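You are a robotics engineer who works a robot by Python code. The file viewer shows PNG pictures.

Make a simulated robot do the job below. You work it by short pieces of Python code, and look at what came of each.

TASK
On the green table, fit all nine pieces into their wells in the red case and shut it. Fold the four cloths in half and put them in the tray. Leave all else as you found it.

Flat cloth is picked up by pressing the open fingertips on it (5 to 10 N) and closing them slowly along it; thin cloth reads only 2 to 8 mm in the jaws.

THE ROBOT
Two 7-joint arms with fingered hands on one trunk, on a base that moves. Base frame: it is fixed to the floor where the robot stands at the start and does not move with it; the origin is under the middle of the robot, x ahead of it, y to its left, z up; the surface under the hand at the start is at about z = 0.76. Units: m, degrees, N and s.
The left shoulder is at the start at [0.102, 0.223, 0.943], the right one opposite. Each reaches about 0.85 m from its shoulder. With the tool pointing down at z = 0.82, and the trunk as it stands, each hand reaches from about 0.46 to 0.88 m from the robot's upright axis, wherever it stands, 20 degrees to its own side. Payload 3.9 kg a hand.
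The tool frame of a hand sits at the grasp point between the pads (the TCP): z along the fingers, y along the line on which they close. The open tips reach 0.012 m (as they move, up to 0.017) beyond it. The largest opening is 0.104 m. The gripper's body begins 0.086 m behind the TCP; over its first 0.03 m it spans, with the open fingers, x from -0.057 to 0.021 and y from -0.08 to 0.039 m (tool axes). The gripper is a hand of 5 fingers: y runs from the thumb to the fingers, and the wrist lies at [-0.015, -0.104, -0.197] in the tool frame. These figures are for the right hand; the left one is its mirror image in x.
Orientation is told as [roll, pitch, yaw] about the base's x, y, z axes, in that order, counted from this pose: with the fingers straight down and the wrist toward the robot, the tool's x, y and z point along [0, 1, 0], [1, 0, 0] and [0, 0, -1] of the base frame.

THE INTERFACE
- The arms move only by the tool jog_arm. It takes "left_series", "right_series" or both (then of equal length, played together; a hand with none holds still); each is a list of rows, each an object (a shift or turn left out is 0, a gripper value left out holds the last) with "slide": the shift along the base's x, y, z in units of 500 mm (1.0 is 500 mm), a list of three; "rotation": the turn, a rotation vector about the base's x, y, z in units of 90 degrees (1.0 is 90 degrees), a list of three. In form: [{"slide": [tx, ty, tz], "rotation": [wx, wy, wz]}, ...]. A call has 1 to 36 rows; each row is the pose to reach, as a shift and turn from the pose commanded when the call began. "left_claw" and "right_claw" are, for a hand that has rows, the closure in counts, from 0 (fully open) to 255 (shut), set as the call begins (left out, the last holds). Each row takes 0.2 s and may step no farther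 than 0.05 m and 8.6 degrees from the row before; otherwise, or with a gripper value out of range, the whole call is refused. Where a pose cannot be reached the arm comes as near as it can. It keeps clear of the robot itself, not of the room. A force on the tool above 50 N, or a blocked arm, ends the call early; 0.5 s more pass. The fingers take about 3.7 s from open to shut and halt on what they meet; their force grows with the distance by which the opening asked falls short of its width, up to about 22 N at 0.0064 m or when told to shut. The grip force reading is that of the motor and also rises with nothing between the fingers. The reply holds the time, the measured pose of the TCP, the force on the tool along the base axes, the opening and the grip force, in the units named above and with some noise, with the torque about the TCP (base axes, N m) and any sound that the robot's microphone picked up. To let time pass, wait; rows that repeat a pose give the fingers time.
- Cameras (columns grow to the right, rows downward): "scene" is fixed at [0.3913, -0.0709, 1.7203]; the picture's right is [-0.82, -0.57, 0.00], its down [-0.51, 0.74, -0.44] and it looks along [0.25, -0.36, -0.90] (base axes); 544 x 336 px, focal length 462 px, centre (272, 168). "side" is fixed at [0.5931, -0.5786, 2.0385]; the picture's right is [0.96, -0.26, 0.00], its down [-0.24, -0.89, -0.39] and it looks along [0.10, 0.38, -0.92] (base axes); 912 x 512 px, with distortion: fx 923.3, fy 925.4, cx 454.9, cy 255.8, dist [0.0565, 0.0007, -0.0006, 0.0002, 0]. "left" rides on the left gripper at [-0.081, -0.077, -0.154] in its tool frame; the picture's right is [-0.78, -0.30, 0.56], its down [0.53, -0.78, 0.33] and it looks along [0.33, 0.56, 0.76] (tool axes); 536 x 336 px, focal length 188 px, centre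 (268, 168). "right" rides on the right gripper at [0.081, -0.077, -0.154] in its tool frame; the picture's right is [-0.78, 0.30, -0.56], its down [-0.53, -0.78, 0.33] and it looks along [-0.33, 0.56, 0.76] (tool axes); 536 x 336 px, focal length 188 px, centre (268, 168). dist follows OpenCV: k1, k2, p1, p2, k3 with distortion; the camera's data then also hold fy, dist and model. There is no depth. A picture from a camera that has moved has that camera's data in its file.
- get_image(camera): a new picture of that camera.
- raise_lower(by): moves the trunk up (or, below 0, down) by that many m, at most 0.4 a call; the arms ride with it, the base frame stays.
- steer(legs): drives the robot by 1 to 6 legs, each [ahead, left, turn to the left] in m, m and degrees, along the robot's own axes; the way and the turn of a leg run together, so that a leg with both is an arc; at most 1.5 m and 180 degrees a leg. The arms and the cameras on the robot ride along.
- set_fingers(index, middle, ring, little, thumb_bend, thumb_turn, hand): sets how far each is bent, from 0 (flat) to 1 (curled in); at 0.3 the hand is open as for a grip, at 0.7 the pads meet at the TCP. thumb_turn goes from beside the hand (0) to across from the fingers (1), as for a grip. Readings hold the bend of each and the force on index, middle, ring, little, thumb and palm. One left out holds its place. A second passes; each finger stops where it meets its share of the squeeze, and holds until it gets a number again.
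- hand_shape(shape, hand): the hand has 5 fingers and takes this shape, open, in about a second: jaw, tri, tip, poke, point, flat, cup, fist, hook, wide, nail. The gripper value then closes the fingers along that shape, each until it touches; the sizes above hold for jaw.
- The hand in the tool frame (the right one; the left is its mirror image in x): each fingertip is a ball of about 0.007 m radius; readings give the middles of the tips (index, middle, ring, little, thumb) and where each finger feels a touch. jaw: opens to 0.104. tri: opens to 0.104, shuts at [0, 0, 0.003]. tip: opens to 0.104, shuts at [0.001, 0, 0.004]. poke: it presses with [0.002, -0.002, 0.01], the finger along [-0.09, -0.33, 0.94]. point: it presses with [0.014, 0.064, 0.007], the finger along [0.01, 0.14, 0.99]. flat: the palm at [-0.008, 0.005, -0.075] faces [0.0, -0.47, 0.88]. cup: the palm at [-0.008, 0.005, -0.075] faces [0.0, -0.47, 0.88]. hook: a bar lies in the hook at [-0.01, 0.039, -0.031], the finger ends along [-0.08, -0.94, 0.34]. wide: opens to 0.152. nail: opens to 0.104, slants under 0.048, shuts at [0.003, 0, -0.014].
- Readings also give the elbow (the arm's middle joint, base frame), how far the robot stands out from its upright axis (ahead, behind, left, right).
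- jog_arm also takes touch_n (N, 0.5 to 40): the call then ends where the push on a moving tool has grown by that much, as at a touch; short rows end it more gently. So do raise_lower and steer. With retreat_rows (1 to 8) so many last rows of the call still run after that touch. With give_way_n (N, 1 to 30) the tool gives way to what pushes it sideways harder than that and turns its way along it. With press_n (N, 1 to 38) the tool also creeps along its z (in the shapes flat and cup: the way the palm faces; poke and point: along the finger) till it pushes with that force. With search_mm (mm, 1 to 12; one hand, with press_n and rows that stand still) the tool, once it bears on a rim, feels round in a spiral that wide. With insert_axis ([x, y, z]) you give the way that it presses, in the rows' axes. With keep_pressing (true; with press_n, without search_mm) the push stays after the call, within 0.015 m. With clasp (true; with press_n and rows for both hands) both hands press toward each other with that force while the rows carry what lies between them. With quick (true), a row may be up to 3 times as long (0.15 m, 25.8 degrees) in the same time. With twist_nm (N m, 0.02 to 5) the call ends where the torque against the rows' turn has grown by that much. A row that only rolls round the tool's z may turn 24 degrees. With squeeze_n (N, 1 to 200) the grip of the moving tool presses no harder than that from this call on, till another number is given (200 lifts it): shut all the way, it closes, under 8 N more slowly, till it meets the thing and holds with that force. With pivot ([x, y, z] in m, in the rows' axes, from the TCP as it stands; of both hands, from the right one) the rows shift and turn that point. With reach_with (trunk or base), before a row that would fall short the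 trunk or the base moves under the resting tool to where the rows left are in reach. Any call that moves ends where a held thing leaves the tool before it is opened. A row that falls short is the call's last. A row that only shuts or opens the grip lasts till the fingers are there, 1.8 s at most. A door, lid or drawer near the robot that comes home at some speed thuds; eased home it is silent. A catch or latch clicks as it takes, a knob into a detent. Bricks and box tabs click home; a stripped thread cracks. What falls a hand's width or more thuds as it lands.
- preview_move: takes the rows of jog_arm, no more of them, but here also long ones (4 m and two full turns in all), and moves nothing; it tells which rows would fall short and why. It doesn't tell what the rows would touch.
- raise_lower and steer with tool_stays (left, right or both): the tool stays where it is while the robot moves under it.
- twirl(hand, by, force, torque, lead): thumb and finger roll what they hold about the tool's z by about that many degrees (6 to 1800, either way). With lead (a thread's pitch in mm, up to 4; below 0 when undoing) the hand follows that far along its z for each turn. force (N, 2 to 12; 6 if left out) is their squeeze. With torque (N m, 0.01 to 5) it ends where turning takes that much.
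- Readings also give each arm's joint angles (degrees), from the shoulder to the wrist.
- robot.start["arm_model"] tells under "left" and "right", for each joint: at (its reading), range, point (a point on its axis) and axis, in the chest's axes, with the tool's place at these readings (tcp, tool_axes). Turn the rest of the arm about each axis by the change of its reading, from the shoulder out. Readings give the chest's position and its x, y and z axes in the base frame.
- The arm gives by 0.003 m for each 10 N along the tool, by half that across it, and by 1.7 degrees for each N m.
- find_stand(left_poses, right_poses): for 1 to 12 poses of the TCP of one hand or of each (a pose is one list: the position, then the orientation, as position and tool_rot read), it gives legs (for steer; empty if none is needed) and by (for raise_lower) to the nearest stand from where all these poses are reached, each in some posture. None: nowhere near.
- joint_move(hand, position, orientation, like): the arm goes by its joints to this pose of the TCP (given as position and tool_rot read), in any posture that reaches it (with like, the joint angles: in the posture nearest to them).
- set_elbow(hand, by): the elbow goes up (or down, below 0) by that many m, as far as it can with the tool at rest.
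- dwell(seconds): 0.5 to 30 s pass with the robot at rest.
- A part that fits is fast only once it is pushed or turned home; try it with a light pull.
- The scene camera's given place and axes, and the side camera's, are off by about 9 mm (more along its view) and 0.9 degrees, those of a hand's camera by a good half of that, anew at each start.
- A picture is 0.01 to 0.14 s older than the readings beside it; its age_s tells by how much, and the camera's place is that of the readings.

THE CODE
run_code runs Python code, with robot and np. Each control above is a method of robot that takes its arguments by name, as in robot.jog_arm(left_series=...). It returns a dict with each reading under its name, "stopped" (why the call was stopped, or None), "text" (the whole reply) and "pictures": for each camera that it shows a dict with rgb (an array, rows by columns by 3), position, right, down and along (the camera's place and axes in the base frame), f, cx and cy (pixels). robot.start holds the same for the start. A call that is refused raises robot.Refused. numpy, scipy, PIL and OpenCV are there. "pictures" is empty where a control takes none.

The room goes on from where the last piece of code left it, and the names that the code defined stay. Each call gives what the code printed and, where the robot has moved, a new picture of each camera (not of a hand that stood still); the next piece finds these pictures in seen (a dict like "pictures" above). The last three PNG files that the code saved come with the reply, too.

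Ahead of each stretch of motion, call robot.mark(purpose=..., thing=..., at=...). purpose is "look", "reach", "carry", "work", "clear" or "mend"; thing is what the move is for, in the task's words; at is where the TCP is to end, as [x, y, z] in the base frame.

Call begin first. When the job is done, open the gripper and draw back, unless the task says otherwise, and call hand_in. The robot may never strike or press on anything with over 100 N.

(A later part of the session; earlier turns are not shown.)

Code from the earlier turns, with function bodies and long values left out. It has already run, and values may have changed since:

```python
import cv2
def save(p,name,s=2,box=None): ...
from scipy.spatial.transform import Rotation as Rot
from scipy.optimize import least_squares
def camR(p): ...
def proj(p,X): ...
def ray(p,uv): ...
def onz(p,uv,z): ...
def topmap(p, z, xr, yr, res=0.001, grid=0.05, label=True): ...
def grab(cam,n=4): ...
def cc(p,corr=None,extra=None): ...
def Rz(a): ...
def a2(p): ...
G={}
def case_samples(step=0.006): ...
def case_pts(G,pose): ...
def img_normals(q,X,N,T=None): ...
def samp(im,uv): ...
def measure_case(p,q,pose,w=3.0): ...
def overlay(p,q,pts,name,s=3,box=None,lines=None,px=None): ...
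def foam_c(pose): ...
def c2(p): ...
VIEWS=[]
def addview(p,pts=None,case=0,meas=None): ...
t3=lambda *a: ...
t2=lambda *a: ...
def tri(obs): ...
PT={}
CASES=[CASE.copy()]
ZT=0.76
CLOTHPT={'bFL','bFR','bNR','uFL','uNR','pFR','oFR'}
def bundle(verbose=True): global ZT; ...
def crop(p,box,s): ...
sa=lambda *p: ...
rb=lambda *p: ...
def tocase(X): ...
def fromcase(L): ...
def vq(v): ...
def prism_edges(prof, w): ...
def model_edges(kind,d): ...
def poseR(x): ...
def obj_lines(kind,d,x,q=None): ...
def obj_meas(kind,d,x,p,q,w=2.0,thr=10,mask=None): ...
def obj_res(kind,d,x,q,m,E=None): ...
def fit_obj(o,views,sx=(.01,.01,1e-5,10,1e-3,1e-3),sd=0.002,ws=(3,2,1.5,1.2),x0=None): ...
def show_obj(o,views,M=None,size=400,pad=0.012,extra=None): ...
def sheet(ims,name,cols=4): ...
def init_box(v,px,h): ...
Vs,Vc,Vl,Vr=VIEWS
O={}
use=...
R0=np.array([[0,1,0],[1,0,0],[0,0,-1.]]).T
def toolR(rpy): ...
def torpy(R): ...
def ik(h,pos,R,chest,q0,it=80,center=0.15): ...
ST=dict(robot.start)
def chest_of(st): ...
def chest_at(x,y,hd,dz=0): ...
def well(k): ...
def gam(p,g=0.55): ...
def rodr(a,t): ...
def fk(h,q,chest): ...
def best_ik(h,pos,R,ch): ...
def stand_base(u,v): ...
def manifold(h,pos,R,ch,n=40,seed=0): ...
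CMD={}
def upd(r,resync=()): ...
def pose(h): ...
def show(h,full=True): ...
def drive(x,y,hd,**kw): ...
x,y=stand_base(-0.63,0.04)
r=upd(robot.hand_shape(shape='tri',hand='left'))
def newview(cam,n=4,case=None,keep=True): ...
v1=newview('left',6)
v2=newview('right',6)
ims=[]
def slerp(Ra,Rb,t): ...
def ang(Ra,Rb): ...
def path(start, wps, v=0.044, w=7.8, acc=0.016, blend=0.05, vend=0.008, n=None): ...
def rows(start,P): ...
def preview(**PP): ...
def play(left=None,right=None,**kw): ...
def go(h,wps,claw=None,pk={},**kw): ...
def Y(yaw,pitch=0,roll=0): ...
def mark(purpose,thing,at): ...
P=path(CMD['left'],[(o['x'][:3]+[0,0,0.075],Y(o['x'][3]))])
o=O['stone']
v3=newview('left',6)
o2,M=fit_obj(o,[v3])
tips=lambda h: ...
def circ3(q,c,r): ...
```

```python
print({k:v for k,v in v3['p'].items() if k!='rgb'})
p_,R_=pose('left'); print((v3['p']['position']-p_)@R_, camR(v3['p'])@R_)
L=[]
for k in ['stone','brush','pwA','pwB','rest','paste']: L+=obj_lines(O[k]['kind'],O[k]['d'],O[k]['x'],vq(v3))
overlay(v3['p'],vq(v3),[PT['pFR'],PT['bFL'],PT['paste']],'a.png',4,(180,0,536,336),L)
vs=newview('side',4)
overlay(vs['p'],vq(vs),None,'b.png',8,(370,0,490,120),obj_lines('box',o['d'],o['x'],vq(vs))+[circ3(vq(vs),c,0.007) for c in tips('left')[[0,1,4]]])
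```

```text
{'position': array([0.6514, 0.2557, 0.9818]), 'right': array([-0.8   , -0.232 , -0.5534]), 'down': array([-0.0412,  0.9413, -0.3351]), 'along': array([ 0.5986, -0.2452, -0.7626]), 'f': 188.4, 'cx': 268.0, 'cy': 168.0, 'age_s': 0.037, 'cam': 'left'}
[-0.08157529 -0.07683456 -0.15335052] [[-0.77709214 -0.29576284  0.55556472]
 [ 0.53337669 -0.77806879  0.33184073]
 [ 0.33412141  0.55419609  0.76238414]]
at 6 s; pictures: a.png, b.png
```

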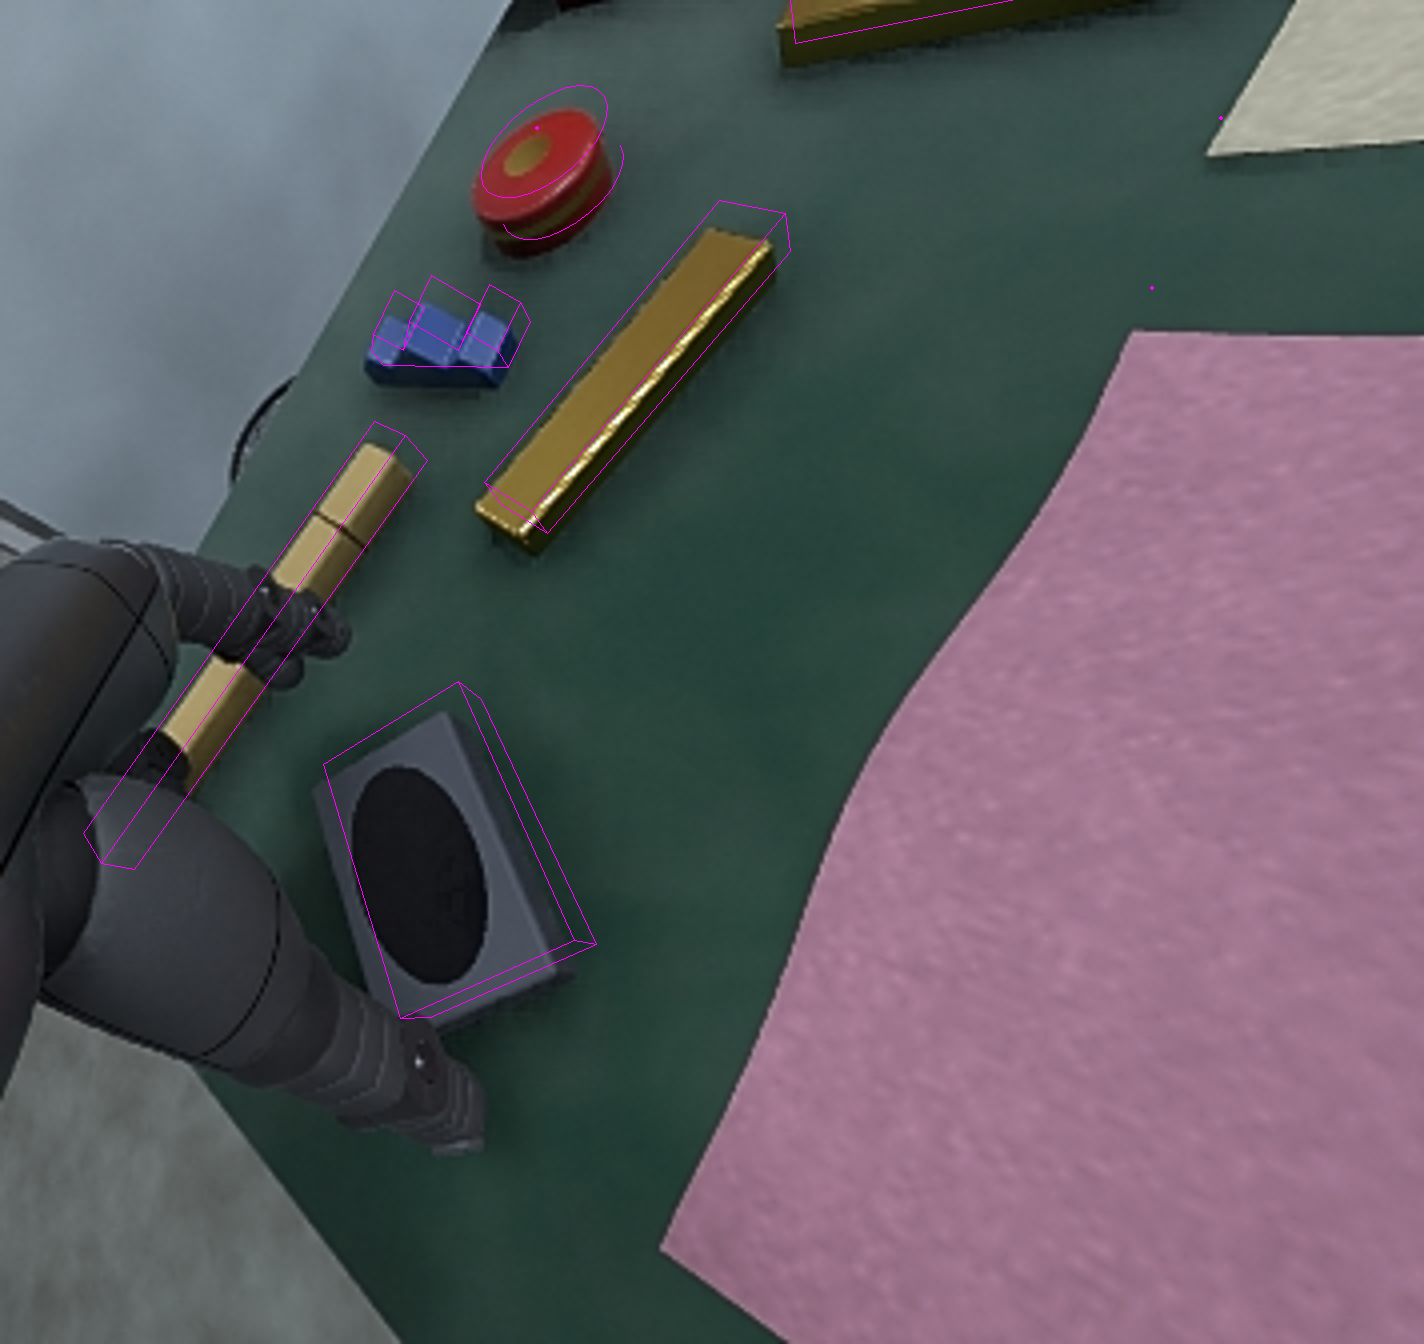

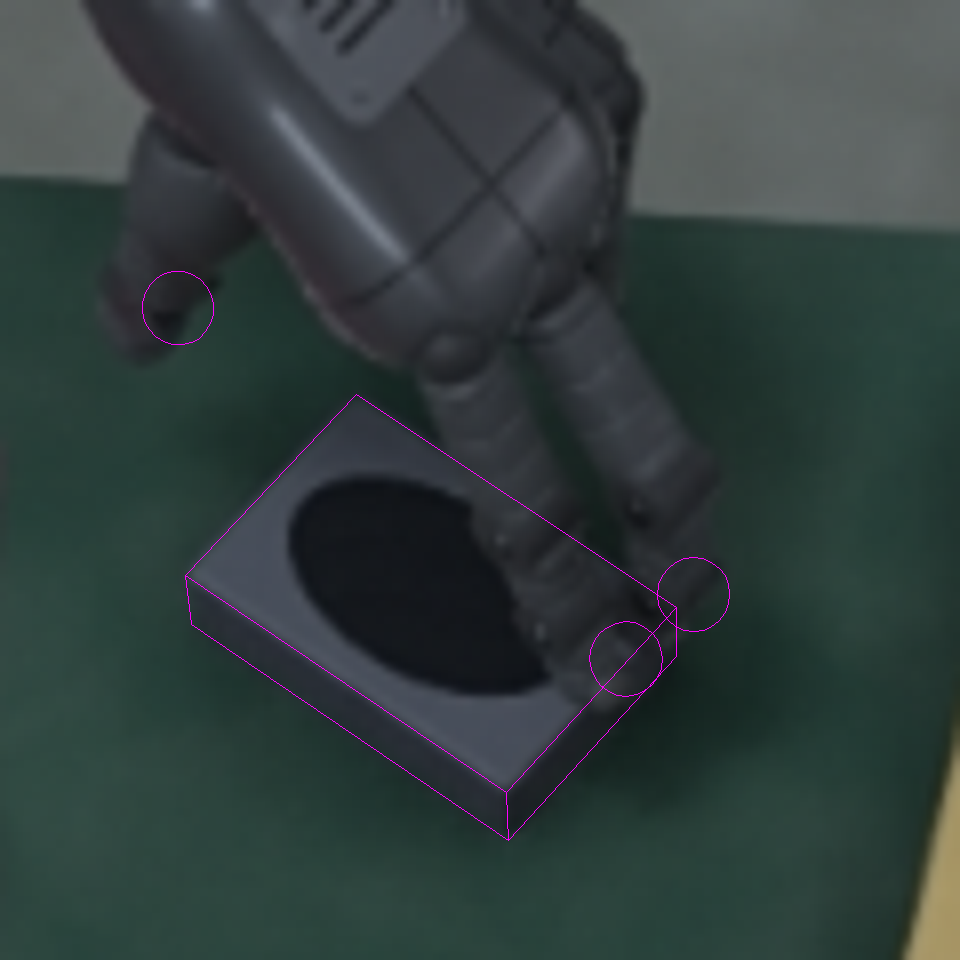

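```python
f4=lambda *p: np.array(p)/4+[180,0]; f6=lambda *p: np.array(p)/6+[200,110]
v3['pts']=dict(pFR=f4(1129,330),bFL=f4(1206,156),paste=f4(525,155),pFL=f4(660,1248),st1=f6(547,406),st2=f6(348,527),st3=f6(714,795))
Vs['pts'].update(pFL=c2((449,225)),st1=c2((765,443)),st2=c2((872,330)),st3=c2((568,308)))
CLOTHPT.add('pFL')
v1['pts']=dict(bFR=np.array([388+137/14,282+131/14]),uFL=np.array([406+139/14,269+138/14]),bFL=np.array([264+135/14,321+137/14]))
v2['pts']=dict(bFR=np.array([77+143/14,100+143/14]),uFL=np.array([97+138/14,107+142/14]),uNR=np.array([147+148/14,264+143/14]),oFR=np.array([282+146/14,206+135/14]))
# single-view pose first
q0=cc(v3['p'])
names=['pFR','bFL','paste']
Xs=[PT[n] for n in names]+[onz(vq(Vs),Vs['pts']['pFL'],ZT+0.002)]+[onz(vq(Vs),Vs['pts'][n],ZT+0.0175) for n in('st1','st2','st3')]
U=[v3['pts'][n] for n in names+['pFL','st1','st2','st3']]
r=least_squares(lambda k:(proj(cc(v3['p'],None,k),np.array(Xs))-U).ravel(),np.zeros(6),x_scale=1e-3); print(np.round(r.fun,1),np.round(r.x*1e3,1))
print('world shift',r.x[:3]@camR(q0),'rot',np.degrees(r.x[3:]@camR(q0)))
VIEWS.append(v3); bundle()
```

```text
[ 1.1 -1.  -1.3  0.4  0.5 -0.3 -0.6 -0.3  0.3  0.4  0.1 -0.4  0.1  1.1] [ 3.  -6.9  0.1  6.8  3.1 -2.9]
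world shift [-0.00199478 -0.00721488  0.0005913 ] rot [-0.42178776  0.1144184  -0.146602  ]
('side', {'edge': 0.14, 'bFL': [-0.1, 0.4], 'bFR': [-0.0, 0.3], 'bNR': [0.2, -0.1], 'uFL': [-0.1, -0.1], 'pFR': [0.2, -0.3], 'paste': [0.4, 0.2], 'drop': [0.1, 0.0], 'lidL': [0.0, 0.1], 'lidR': [-0.1, 0.1], 'lidLb': [0.0, -0.0], 'lidRb': [-0.2, 0.1], 'tabL': [0.2, -0.1], 'tabR': [0.2, -0.2], 'pFL': [-0.3, -0.0], 'st1': [0.1, -0.1], 'st2': [0.1, -0.2], 'st3': [-0.0, 0.0]}, None)
('scene', {'edge': 0.08, 'bFR': [-0.2, 0.1], 'uFL': [-0.3, -0.1], 'uNR': [0.3, -0.3], 'oFR': [-0.1, -0.0], 'paste': [-0.1, 0.3], 'lidR': [-0.3, 0.1], 'lidLb': [0.0, 0.0], 'lidRb': [-0.3, -0.3], 'tabL': [0.5, 0.1], 'tabR': [0.3, 0.2]}, None)
('left', {'edge': 0.12, 'bFL': [-0.2, 0.1], 'pFR': [-0.1, -0.2], 'paste': [-0.0, 0.4], 'drop': [-0.0, 0.1]}, array([-0.2,  0.2,  0.1, -0.4, -0.4, -0.1]))
('right', {'edge': 0.09, 'bFL': [-0.4, 0.1], 'bFR': [0.1, -0.2], 'bNR': [-0.0, 0.2], 'uFL': [0.3, 0.1], 'uNR': [-0.2, 0.1], 'pFR': [0.3, 0.1], 'oFR': [0.1, 0.1], 'paste': [0.4, -0.5], 'lidL': [-0.1, -0.1], 'lidR': [0.1, 0.0], 'lidRb': [-0.2, 0.0], 'tabL': [-0.2, -0.3], 'tabR': [0.3, 0.2]}, array([-0.2, -0.2,  0.1,  0.2, -0.5,  0.2]))
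('left', {'edge': 0.1, 'bFR': [-0.1, 0.2], 'uFL': [-0.0, 0.0], 'bFL': [0.2, 0.2]}, array([-0.1, -0.1, -0.2, -0.1,  0.1, -0.4]))
('right', {'edge': 0.1, 'bFR': [0.0, 0.0], 'uFL': [0.0, 0.2], 'uNR': [-0.2, -0.3], 'oFR': [-0.2, 0.1]}, array([0.1, 0.1, 0.1, 0. , 0.5, 0.2]))
('left', {'pFR': [0.2, -0.0], 'bFL': [-0.3, -0.0], 'paste': [0.4, -0.1], 'pFL': [-0.1, -0.1], 'st1': [0.1, -0.0], 'st2': [0.2, -0.1], 'st3': [-0.0, 0.0]}, array([ 0.2, -0.2,  0.1,  0.3,  0.3,  0.1]))
side [  3.9   2.2 -11.9  -7.3  -0.3   4.8] [3.  2.3 2.3 1.5 2.1 1.7] -0.01
scene [-11.1  -8.6   0.9   1.2   4.1   7.8] [2.1 2.6 1.9 2.5 2.  1.5] -0.08
left [-2.1 -6.2  2.5 -6.8 -3.7 -9.6] [1.3 1.2 1.6 1.5 1.6 1.6] -0.02
right [-4.3 -2.4  4.9  6.6  0.9 10.6] [1.4 1.3 1.6 1.4 1.3 1.4] -0.04
ZT 0.7621 0.002 case [  0.6496  -0.2625   0.7803 -19.3892] [0.001  0.0009 0.002  0.0016]
at 6 s; pictures: none, as the robot has not moved
```

```python
OC={}  # object places kept in the case frame, so that they follow the calibration
def refit_all(keys=None,ws=(3,2,1.2)):
    for k in keys or O:
        o=O[k]; 
        if k in OC: o['x'][:3]=fromcase(OC[k])
        o['x'][2]=ZT; O[k],M=fit_obj(o,use[k],ws=ws); OC[k]=tocase(O[k]['x'][:3])
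for k,c in dict(stone=(-.054,.517),brush=(.064,.496),pwA=(-.028,.351),pwB=(-.073,.197),ink=(-.21,-.006),seal=(-.109,-.567),rest=(.06,.343),paste=(.051,.267),drop=(-.238,.587)).items(): OC[k]=np.r_[c,0]
for k in ['stone','pwA','rest','paste']: use[k].append(v3)
use['ink']+= [v1,v2]; use['seal'].append(v2)
refit_all()
for k in O: print(k,np.round(O[k]['x'][:4],4),np.round(O[k]['d'],4),np.round(OC[k],4))
for k in G: print(k,np.round(G[k],4))
o=O['stone']; CY=CASES[-1][3]
overlay(v3['p'],vq(v3),None,'a.png',5,(200,110,400,310),obj_lines('box',o['d'],o['x'],vq(v3))+[circ3(vq(v3),c,0.007) for c in tips('left')[[0,1,4]]])
overlay(gam(vs['p']),vq(vs),None,'b.png',8,(370,0,490,120),obj_lines('box',o['d'],o['x'],vq(vs))+[circ3(vq(vs),c,0.007) for c in tips('left')[[0,1,4]]])
```

```text
stone [  0.7722   0.2451   0.7621 -53.4864] [0.0804 0.0551 0.0185] [-0.0528  0.5195 -0.0182]
brush [ 0.8765  0.1871  0.7621 62.3533] [0.2071 0.0193 0.0178] [ 0.0648  0.4994 -0.0182]
pwA [ 0.7401  0.0803  0.7621 56.8281] [0.1168 0.0239 0.0155] [-0.0284  0.3534 -0.0182]
pwB [  0.6461  -0.0509   0.7621 -16.5066] [0.1166 0.0229 0.016 ] [-0.0736  0.1984 -0.0182]
ink [  0.4484  -0.1982   0.7621 -18.307 ] [0.0752 0.0142 0.0161] [-0.2111 -0.0062 -0.0182]
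seal [  0.3564  -0.7643   0.7621 -14.8978] [0.0511 0.0275 0.0285] [-0.1099 -0.5707 -0.0182]
rest [  0.8216   0.0435   0.7621 -13.57  ] [0.0652 0.0208 0.0277 0.0207 0.0109 0.0238 0.0146] [ 0.0607  0.3457 -0.0182]
paste [ 0.7875 -0.0266  0.7621 -0.0057] [0.0509 0.0218] [ 0.0518  0.2683 -0.0182]
drop [ 0.6198  0.3747  0.7621 -0.0523] [0.0378 0.0235] [-0.2396  0.5912 -0.0182]
foam [-0.      0.      0.2059  0.3058]
stone [-0.05    0.1079  0.087   0.0592]
ink [-0.0499  0.048   0.0809  0.0202]
rest [-0.05    0.003   0.069   0.0252]
seal [-0.0499 -0.0471  0.055   0.0312]
pw1 [0.0249 0.0729 0.0281 0.121 ]
pw2 [ 0.0249 -0.073   0.0281  0.1212]
brush [0.0729 0.0319 0.023  0.2129]
paste [-0.0501 -0.112   0.055 ]
drop [ 0.0709 -0.1191  0.041 ]
at 6 s; pictures: a.png, b.png
```

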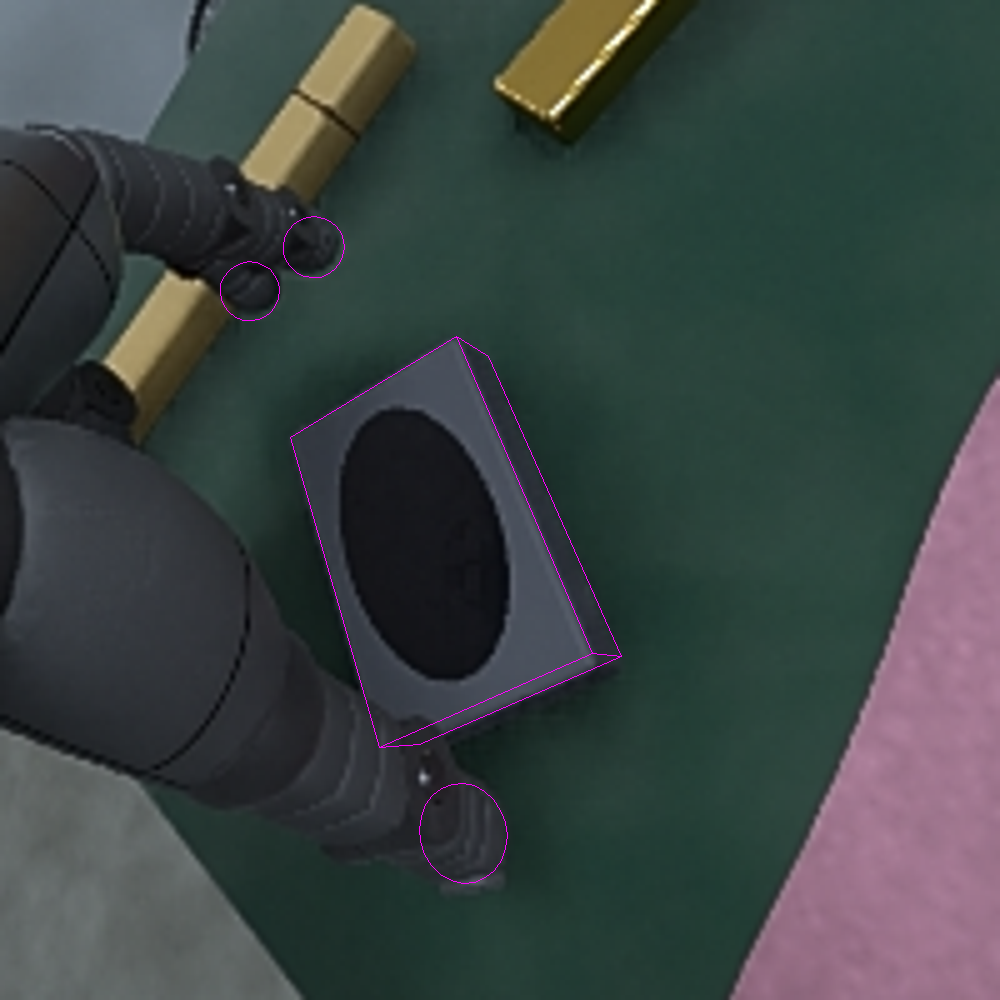

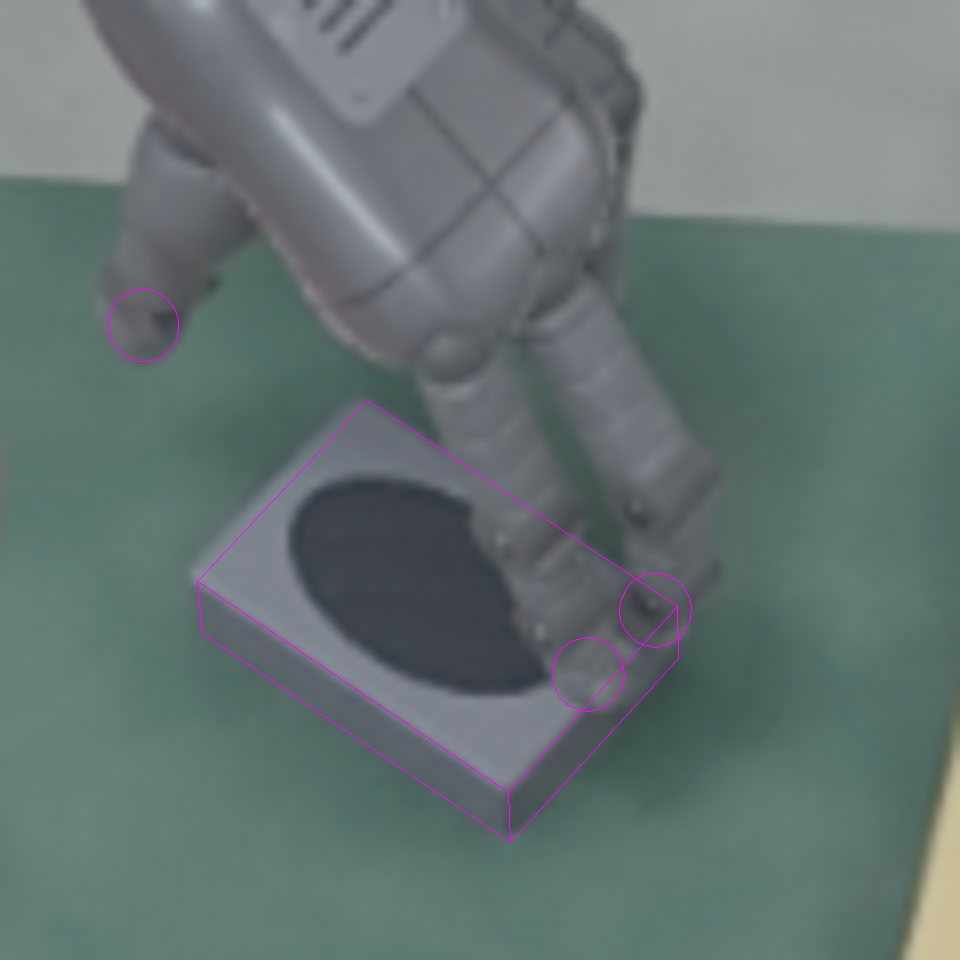

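```python
DIM=dict(stone=(.083,.055,.018),ink=(.077,.016,.0155),seal=(.051,.027,.028),pwA=(.117,.024,.0155),pwB=(.117,.024,.0155),brush=(.209,.019,.018))
for k,d in DIM.items(): O[k]['d']=np.array(d)
O['stone']['x'][:2]+=0.0012*np.array([-np.cos(np.radians(-53.5)),-np.sin(np.radians(-53.5))])
for k in DIM: O[k],M=fit_obj(O[k],use[k],sd=[1e-4,1e-4,5e-4],ws=(2,1.2)); OC[k]=tocase(O[k]['x'][:3]); print(k,np.round(O[k]['x'][:4],4),np.round(O[k]['d'],4))
o=O['stone']; g=np.r_[o['x'][:2],ZT+0.0195]; Rg=Y(o['x'][3])
mark('reach','inkstone piece',g)
go('left',[(g+[0,0,0.028],Rg,0.012),(g,Rg)],pk=dict(v=0.025)); show('left')
def hold(h,n=1): return [CMD[h]]*n
play(left=hold('left',1),left_claw=255,squeeze_n=14); show('left')
```

```text
stone [  0.7714   0.2463   0.7621 -53.4685] [0.0831 0.055  0.0185]
ink [  0.4495  -0.1979   0.7621 -18.4999] [0.077  0.0158 0.0159]
seal [  0.3564  -0.7648   0.7621 -15.0561] [0.051  0.027  0.0281]
pwA [ 0.7401  0.0803  0.7621 56.8318] [0.117  0.024  0.0155]
pwB [  0.6464  -0.0507   0.7621 -16.5828] [0.117  0.0237 0.0154]
brush [ 0.8763  0.1868  0.7621 62.3528] [0.209  0.019  0.0178]
TEXT: ["left joints allow a turn about the tool's z of: [70.0, -200.0]"]
left t=7.1 stop=None pos=[0.7715, 0.2474, 0.7813] rot=[-0.2, 0.0, -53.6] F=[-0.1, -0.1, 0.1] T=[0.02, -0.02, 0.0] w=0.1021 gf=0.1
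   q=[96.6, 81.7, -69.4, 77.5, 108.5, -67.9, -37.9] ff=[0.0, 0.0, 0.1, 0.0, 0.0, 0.0]
   tips=[[-0.0098, 0.0581, 0.0033], [0.0103, 0.0591, 0.0043], [0.0248, -0.0074, -0.0538], [0.0367, -0.0093, -0.0622], [-0.0006, -0.0605, 0.0016]]
TEXT: ["left joints allow a turn about the tool's z of: [70.0, -200.0]"]
left t=8.8 stop=None pos=[0.7705, 0.2479, 0.7815] rot=[-0.2, 0.1, -53.6] F=[-0.2, 0.2, 0.0] T=[0.03, 0.05, -0.01] w=0.0810 gf=14.1
   q=[96.6, 81.9, -69.4, 77.8, 108.5, -68.0, -37.7] ff=[5.4, 7.2, 0.1, 0.0, 13.1, 0.0]
   tips=[[-0.0094, 0.047, 0.0041], [0.0091, 0.0471, 0.004], [0.0247, -0.0081, -0.0606], [0.036, -0.0077, -0.0649], [0.0009, -0.0474, 0.0032]]
at 9 s; pictures: scene, left, side
```

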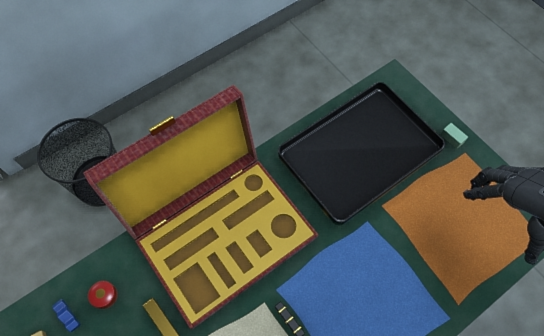

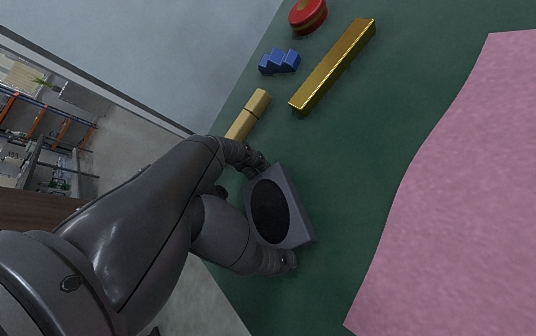

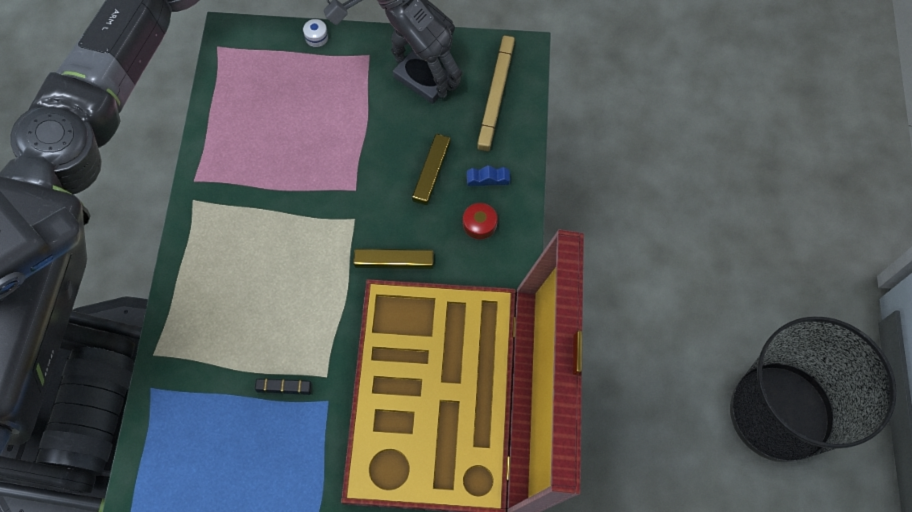

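```python
def handmask(h,v,extra=0.002):
    # mask out the fingers: capsules from the tips back to the hand
    q=vq(v); H,W=v['p']['rgb'].shape[:2]; m=np.zeros((H,W),np.uint8); p,R=pose(h); T=np.array(ST[h+'_fingertips'])
    for i in (0,1,4):
        t=T[i]; s=-1 if i==4 else 1
        chain=[(t,0.007),(t+[0,s*0.008,-0.018],0.009),(np.array([t[0],(0.4*t[1]+0.028) if s>0 else (0.55*t[1]-0.016),-0.04]),0.012),(np.array([t[0],0.03 if s>0 else -0.03,-0.075]),0.016)]
        for (a,ra),(b,rb_) in zip(chain[:-1],chain[1:]):
            for u in np.linspace(0,1,8):
                c=R@(a+(b-a)*u)+p; cv2.fillPoly(m,[np.round(proj(q,np.array(circ3(q,c,ra+(rb_-ra)*u+extra)))).astype(np.int32)],1)
    return m
def inhand(h,k,guess,views=None,sx=(.004,.004,.003,4,4,4),ws=(4,3,2,1.2),name='a.png',wellk=None,keep=True):
    v=newview(h,4,keep=keep); v['mask']=handmask(h,v); V=[v]
    for c in (views or []):
        u=newview(c,4); u['mask']=handmask(h,u); V.append(u)
    o,M=fit_obj(dict(O[k],x=np.array(guess,float)),V,sx=sx,sd=1e-4,ws=ws)
    p,R=pose(h); rel=((o['x'][:3]-p)@R,R.T@poseR(o['x']))
    print('x',np.round(o['x'],4),'rel',np.round(rel[0],4),'n',[len(m) for m in M],'rms',[round(float(np.median(abs(obj_res(o['kind'],o['d'],o['x'],vq(a),m)))),2) for a,m in zip(V,M)])
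    ims=[]
    for a,m in zip(V,M):
        ex=[circ3(vq(a),c,0.007) for c in tips(h)[[0,1,4]]]
        if wellk: ex.append(well_outline(wellk))
        ims+=show_obj(o,[a],[m],size=750 if len(V)<3 else 520,pad=0.02,extra=ex)
    sheet(ims,name,3); return o,rel,V
def well_outline(k):
    g=G[k]
    if len(g)==4: L=np.array([[-1,1],[1,1],[1,-1],[-1,-1],[-1,1]])*g[2:]/2+g[:2]
    else: t=np.linspace(0,2*np.pi,40); L=np.c_[np.cos(t),np.sin(t)]*g[2]/2+g[:2]
    return list(fromcase(np.c_[L,np.zeros(len(L))]))
oh,rel,V=inhand('left','stone',O['stone']['x'],['side'])
```

```text
left case pts 0 [0. 0. 0. 0. 0. 0.]
x [  0.7754   0.2462   0.7573 -56.4844   1.4666  -7.8789] rel [0.003  0.0043 0.0242] n [50, 25] rms [0.11, 0.2]
at 9 s; pictures: a.png
```

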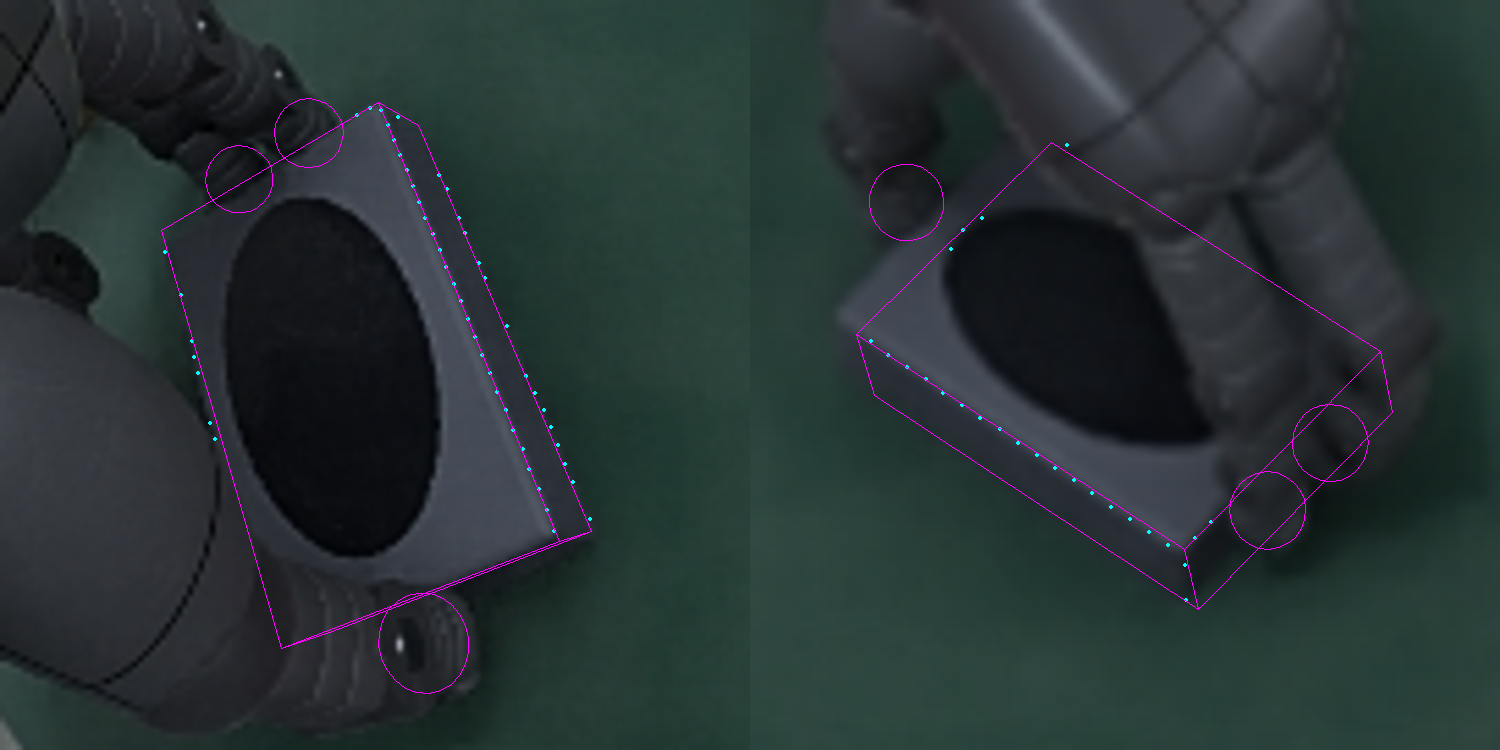

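```python
from scipy.optimize import minimize
from scipy.ndimage import gaussian_filter
def edge_scorer(o,views,x0):
    E=model_edges(o['kind'],o['d']);R=poseR(x0);items=[]
    for v in views:
        q=vq(v);Lp=[];Lt=[]
        for a,b,n1,n2 in E:
            A,B=R@a+x0[:3],R@b+x0[:3]; e=q['position']-(A+B)/2; e/=np.linalg.norm(e); f1,f2=e@(R@n1),e@(R@n2)
            if max(f1,f2)<0.03 or 0<min(f1,f2)<0.06: continue
            l=np.linalg.norm(proj(q,A)-proj(q,B)); tt=[0.5] if o['kind']=='cyl' else np.linspace(0.08,0.92,max(1,min(20,int(l/2.5))))
            for t in tt: Lp.append(a+(b-a)*t);Lt.append((b-a)/np.linalg.norm(b-a))
        Lp=np.array(Lp);Lt=np.array(Lt);u=proj(q,Lp@R.T+x0[:3]);H,W=v['p']['rgb'].shape[:2]
        ok=(u[:,0]>3)&(u[:,0]<W-3)&(u[:,1]>3)&(u[:,1]<H-3)
        if v.get('mask') is not None: ok&=v['mask'][np.clip(u[:,1].astype(int),0,H-1),np.clip(u[:,0].astype(int),0,W-1)]==0
        Lp=Lp[ok];Lt=Lt[ok];t=proj(q,(Lp+1e-4*Lt)@R.T+x0[:3])-u[ok];n=np.c_[-t[:,1],t[:,0]];n/=np.linalg.norm(n,axis=1)[:,None]
        items.append((q,gaussian_filter(v['p']['rgb'].astype(np.float32),(0.6,0.6,0)),Lp,n))
    def sc(x):
        R=poseR(x);s=0
        for q,im,Lp,n in items:
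            if not len(Lp): continue
            u=proj(q,Lp@R.T+x[:3])-0.5; uu=np.r_[u+0.8*n,u-0.8*n].astype(np.float32)
            c=cv2.remap(im,uu[None,:,0],uu[None,:,1],cv2.INTER_LINEAR)[0]; g=np.linalg.norm(c[:len(u)]-c[len(u):],axis=1)
            s+=(g/(g+15)).sum()
        return s
    return sc
def search_obj(o,views,x0,sx,n=1500,Ax=np.eye(3)):
    x0=np.array(x0,float);sx=np.array(sx,float);sc=edge_scorer(o,views,x0);rs=np.random.RandomState(0)
    X=lambda z: x0+np.r_[Ax@(z[:3]*sx[:3]),z[3:]*sx[3:]]
    f=lambda z: -sc(X(z))+0.7*(z*z).sum()
    Z=np.r_[np.zeros((1,6)),rs.randn(n,6)*0.9]; F=[f(z) for z in Z]
    r=min((minimize(f,Z[i],method='Powell',options=dict(xtol=0.02,ftol=1e-3,direc=0.2*np.eye(6))) for i in np.argsort(F)[:6]),key=lambda r:r.fun)
    return X(r.x)
def inhand(h,k,guess,views=None,sx=(.002,.0007,.0015,1.5,1.5,1.5),name='a.png',wellk=None,keep=True,V=None):
    if V is None:
        V=[newview(c,4,keep=keep) for c in [h]+(views or [])]
        for u in V: u['mask']=handmask(h,u)
    p,R=pose(h)
    x=search_obj(O[k],V,guess,sx,Ax=R)
    o,M=fit_obj(dict(O[k],x=x),V,sx=(5e-4,5e-4,5e-4,.5,.5,.5),sd=1e-5,ws=(1.2,1.0))
    rel=((o['x'][:3]-p)@R,R.T@poseR(o['x']))
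    print('guess',np.round(guess,4),'\nx    ',np.round(o['x'],4),'rel',np.round(rel[0],4),'n',[len(m) for m in M],'rms',[round(float(np.median(abs(obj_res(o['kind'],o['d'],o['x'],vq(a),m)))),2) for a,m in zip(V,M)])
    ims=[]
    for a,m in zip(V,M):
        ex=[circ3(vq(a),c,0.007) for c in tips(h)[[0,1,4]]]
        if wellk: ex.append(well_outline(wellk))
        ims+=show_obj(o,[a],[m],size=750 if len(V)<3 else 520,pad=0.02,extra=ex)
    sheet(ims,name,3); return o,rel,V
def grip_guess(h,x,round_=False):
    # centre the piece between the tips, and line it up with them
    p,R=pose(h);T=np.array(ST[h+'_fingertips']);x=np.array(x,float);l=(x[:3]-p)@R
    l[1]=((T[0,1]+T[1,1])/2+T[4,1])/2
    if round_: l[0]=(T[0,0]+T[1,0]+2*T[4,0])/4
    x[:3]=R@l+p; yaw=torpy(R)[2]; x[3]=x[3]+((yaw-x[3]+45)%90-45); return x
oh,rel,V=inhand('left','stone',grip_guess('left',O['stone']['x']),V=V)
```

```text
guess [  0.7702   0.2479   0.7621 -53.6      0.      -0.    ] 
x     [  0.7713   0.2485   0.7619 -53.7359   0.7164  -0.1459] rel [ 0.0011 -0.      0.0196] n [62, 30] rms [0.09, 0.55]
at 9 s; pictures: a.png
```

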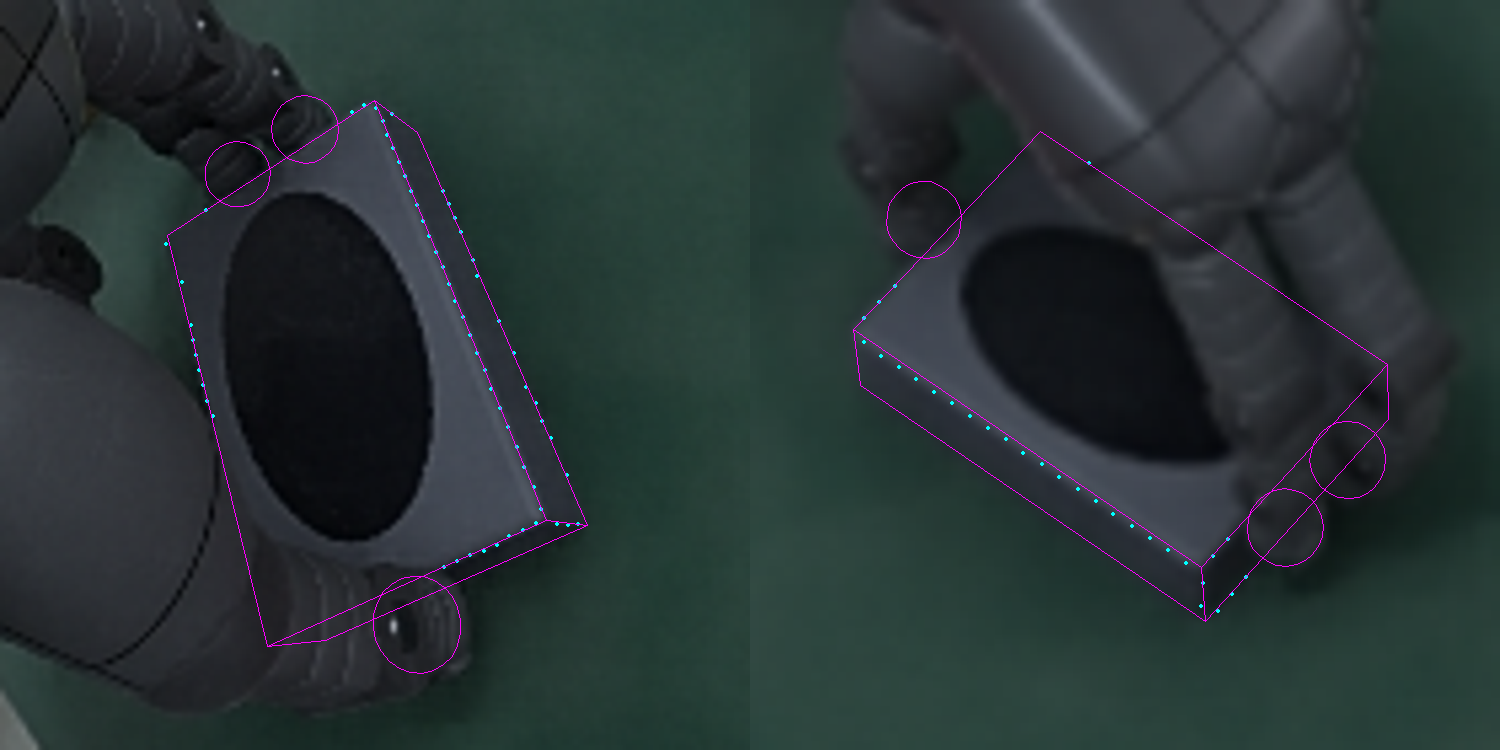

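```python
def place_pose(rel,wk,yaw,dz,level=True):
    # tool pose that puts the piece's bottom centre dz above the foam at the well, with this yaw
    R=Rz(yaw)@rel[1].T
    c=well(wk)+[0,0,dz]; return c-R@rel[0],R
def nominal(rel):   # ignore small tilts
    M=R0@rel[1]; a=np.degrees(np.arctan2(M[1,0]-M[0,1],M[0,0]+M[1,1])); return rel[0],R0.T@Rz(a)
def predict(h,rel):
    p,R=pose(h); e=Rot.from_matrix(R@rel[1]).as_euler('xyz',degrees=True); return np.r_[p+R@rel[0],e[2],e[0],e[1]]
rel=nominal(rel)
tp,tR=place_pose(rel,'stone',CY,0.010); print(tp,torpy(tR))
p0,Rp=CMD['left']
wps=[(p0+[0,0,0.06],Rp,0.04),(tp+[0,0,0.035],tR,0.03),(tp,tR)]
preview(left=path(CMD['left'],wps))
mark('carry','inkstone piece',tp-[0,0,0.016])
go('left',wps); show('left')
oh,rel,V=inhand('left','stone',predict('left',rel),['side'],wellk='stone')
```

```text
[ 0.63795672 -0.14509123  0.8098266 ] [  0.           0.         -19.25439586]
every row is in reach
left fingertips at the last pose, as now bent (base frame): [[0.679, -0.168, 0.806], [0.685, -0.151, 0.806], [0.638, -0.118, 0.87], [0.641, -0.107, 0.876], [0.593, -0.129, 0.807]]
TEXT: ["left joints allow a turn about the tool's z of: [210.0, -130.0]"]
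left t=12.7 stop=None pos=[0.6376, -0.1439, 0.8102] rot=[0.0, -0.1, -19.3] F=[0.0, 0.0, -2.4] T=[0.0, 0.0, 0.0] w=0.0810 gf=13.8
   q=[108.4, 36.2, -78.1, 111.1, 57.6, -92.4, 74.9] ff=[5.3, 7.1, 0.1, 0.0, 12.3, 0.0]
   tips=[[-0.0082, 0.047, 0.0055], [0.0091, 0.0471, 0.004], [0.025, -0.0047, -0.0658], [0.0365, -0.0056, -0.0706], [0.0009, -0.0474, 0.0032]]
left case pts 292 [ 0.7 -0.  -0.4 -0.1 -1.3  0.8]
guess [  0.638   -0.1429   0.7906 -19.4348   0.0002  -0.1   ] 
x     [  0.6369  -0.1435   0.7911 -19.2513   0.8791  -0.6468] rel [ 0.0002 -0.0008  0.0191] n [92, 56] rms [0.13, 0.09]
at 13 s; pictures: scene, left, side, a.png
```

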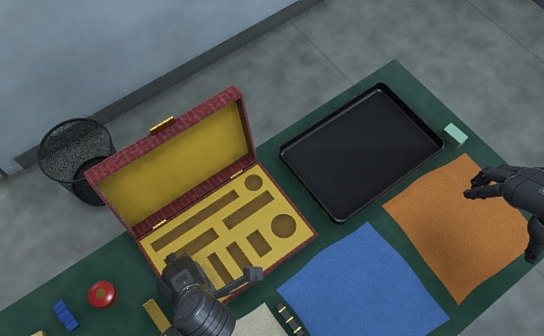

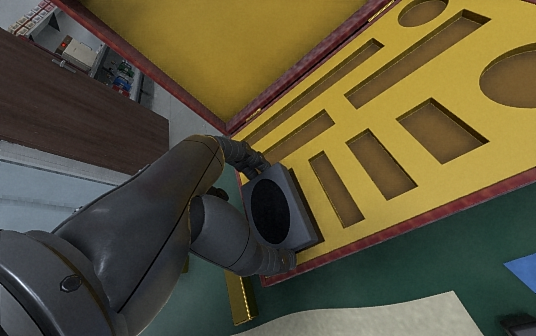

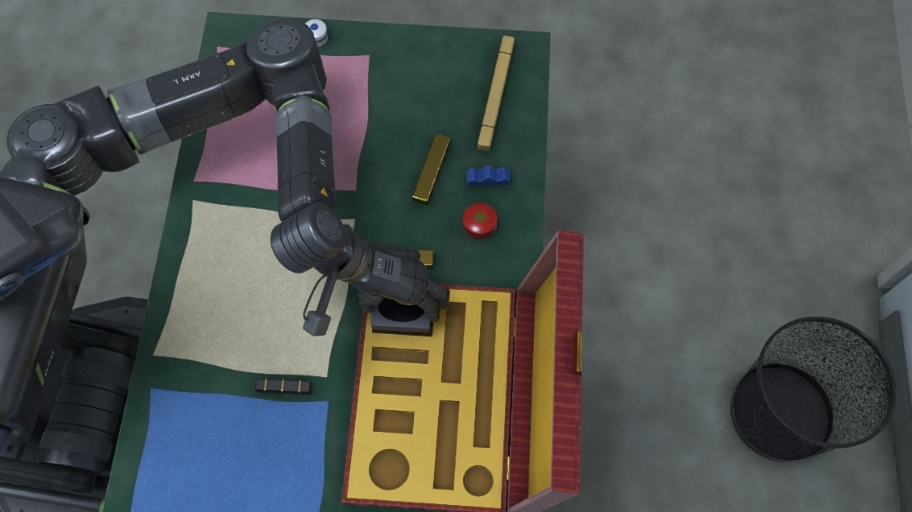

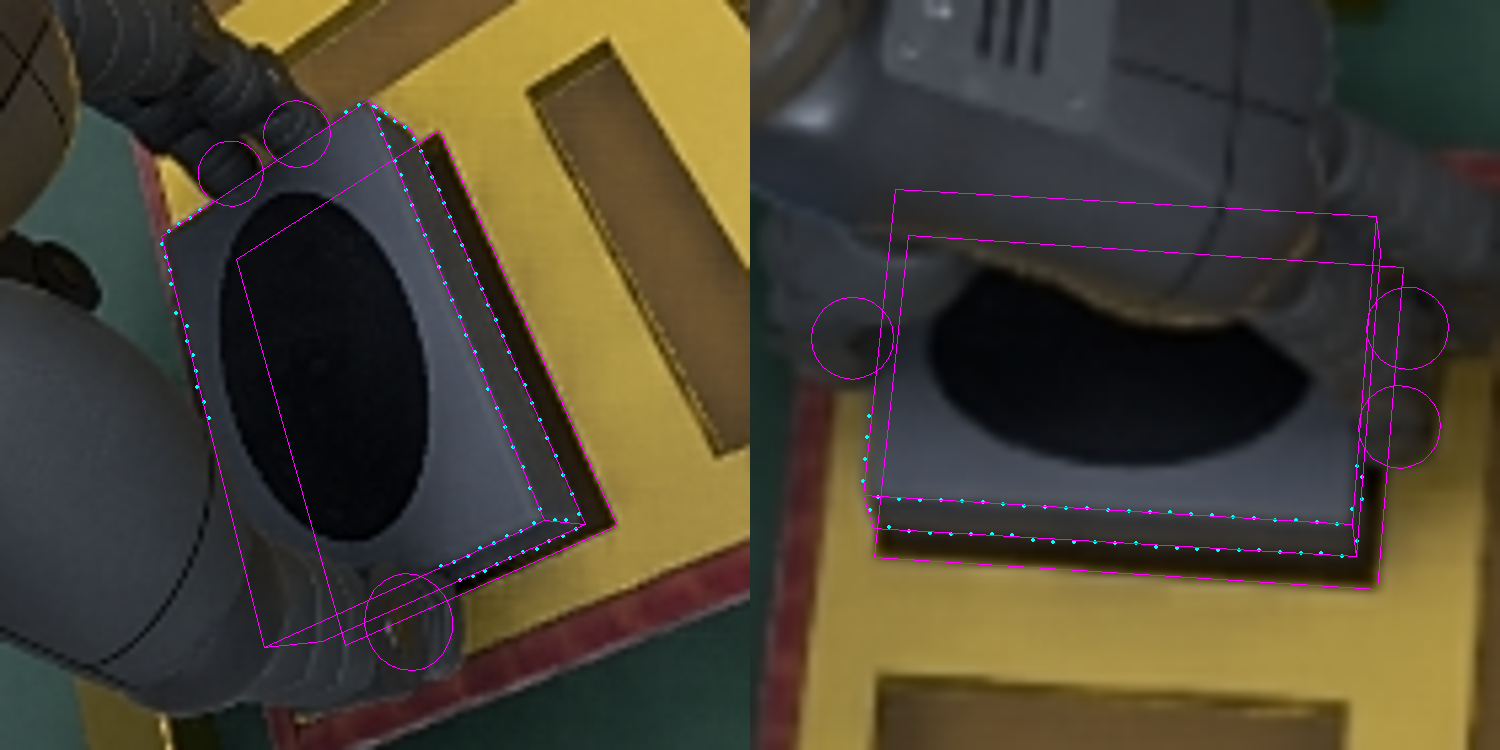

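```python
bundle(1); CY=CASES[-1][3]
oh,rel,V=inhand('left','stone',oh['x'],V=V,wellk='stone')
def lower(h,oh,wk,yaw=None,depth=0.0075,touch=3.0,first=0.003,off=(0,0)):
    x=oh['x']; c=well(wk)+np.r_[off,0]; p,R=CMD[h]
    dy=0 if yaw is None else ((yaw-x[3]+90)%180-90)
    print('offset mm',np.round((x[:3]-c)@Rz(CY)*1e3,1),'dyaw',round(dy,2))
    R2=Rz(dy)@R; base=c+Rz(dy)@(p-x[:3]); h0=x[2]-c[2]
    zs=[]; z=h0
    while z>first+0.0045: z-=0.004; zs.append(z)
    zs+=list(np.arange(first,-depth-1e-6,-0.0015))
    P=[(base+[0,0,z],R2) for z in zs]
    r=play(**{h:P},touch_n=touch); show(h)
    print('piece bottom rel foam mm',round(1e3*(h0+pose(h)[0][2]-pz0[h]),1))
pz0={'left':pose('left')[0][2]}
lower('left',oh,'stone',CY)
```

```text
('left', {'edge': 0.1}, array([ 0.2,  0. , -0.1,  0.1, -0.2,  0.3]))
side [  4.3   2.1 -11.5  -7.2  -0.6   4.6] [2.9 2.3 2.2 1.5 2.1 1.6] -0.06
scene [-11.3  -8.5   1.    1.2   4.    7.5] [2.1 2.6 1.9 2.4 2.  1.5] -0.11
left [-1.9 -6.2  2.3 -6.9 -4.7 -9.6] [1.3 1.1 1.5 1.2 1.1 1.3] -0.05
right [-4.4 -2.6  4.9  6.8  0.9 10.3] [1.4 1.3 1.6 1.4 1.3 1.4] -0.06
ZT 0.7622 0.002 case [  0.6496  -0.2623   0.7804 -19.3707] [0.001  0.0009 0.0019 0.0015]
guess [  0.6369  -0.1435   0.7911 -19.2513   0.8791  -0.6468] 
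x     [  0.6369  -0.1434   0.7914 -19.1511   0.9118  -0.421 ] rel [ 0.0003 -0.0009  0.0188] n [92, 54] rms [0.14, 0.09]
offset mm [-1.5  0.1 11. ] dyaw -0.22
TEXT: ["left joints allow a turn about the tool's z of: [210.0, -120.0]"]
left t=15.0 stop=None pos=[0.6389, -0.1445, 0.7919] rot=[0.0, -0.1, -19.3] F=[0.1, 0.0, -1.6] T=[0.0, 0.03, -0.01] w=0.0814 gf=13.8
   q=[106.4, 36.4, -79.1, 111.4, 55.4, -91.0, 75.5] ff=[5.4, 7.3, 0.1, 0.1, 12.5, 0.1]
   tips=[[-0.0082, 0.047, 0.0055], [0.0091, 0.0471, 0.004], [0.025, -0.0047, -0.0658], [0.0365, -0.0056, -0.0706], [0.0012, -0.0473, 0.0032]]
piece bottom rel foam mm -7.3
at 15 s; pictures: scene, left, side, a.png
```

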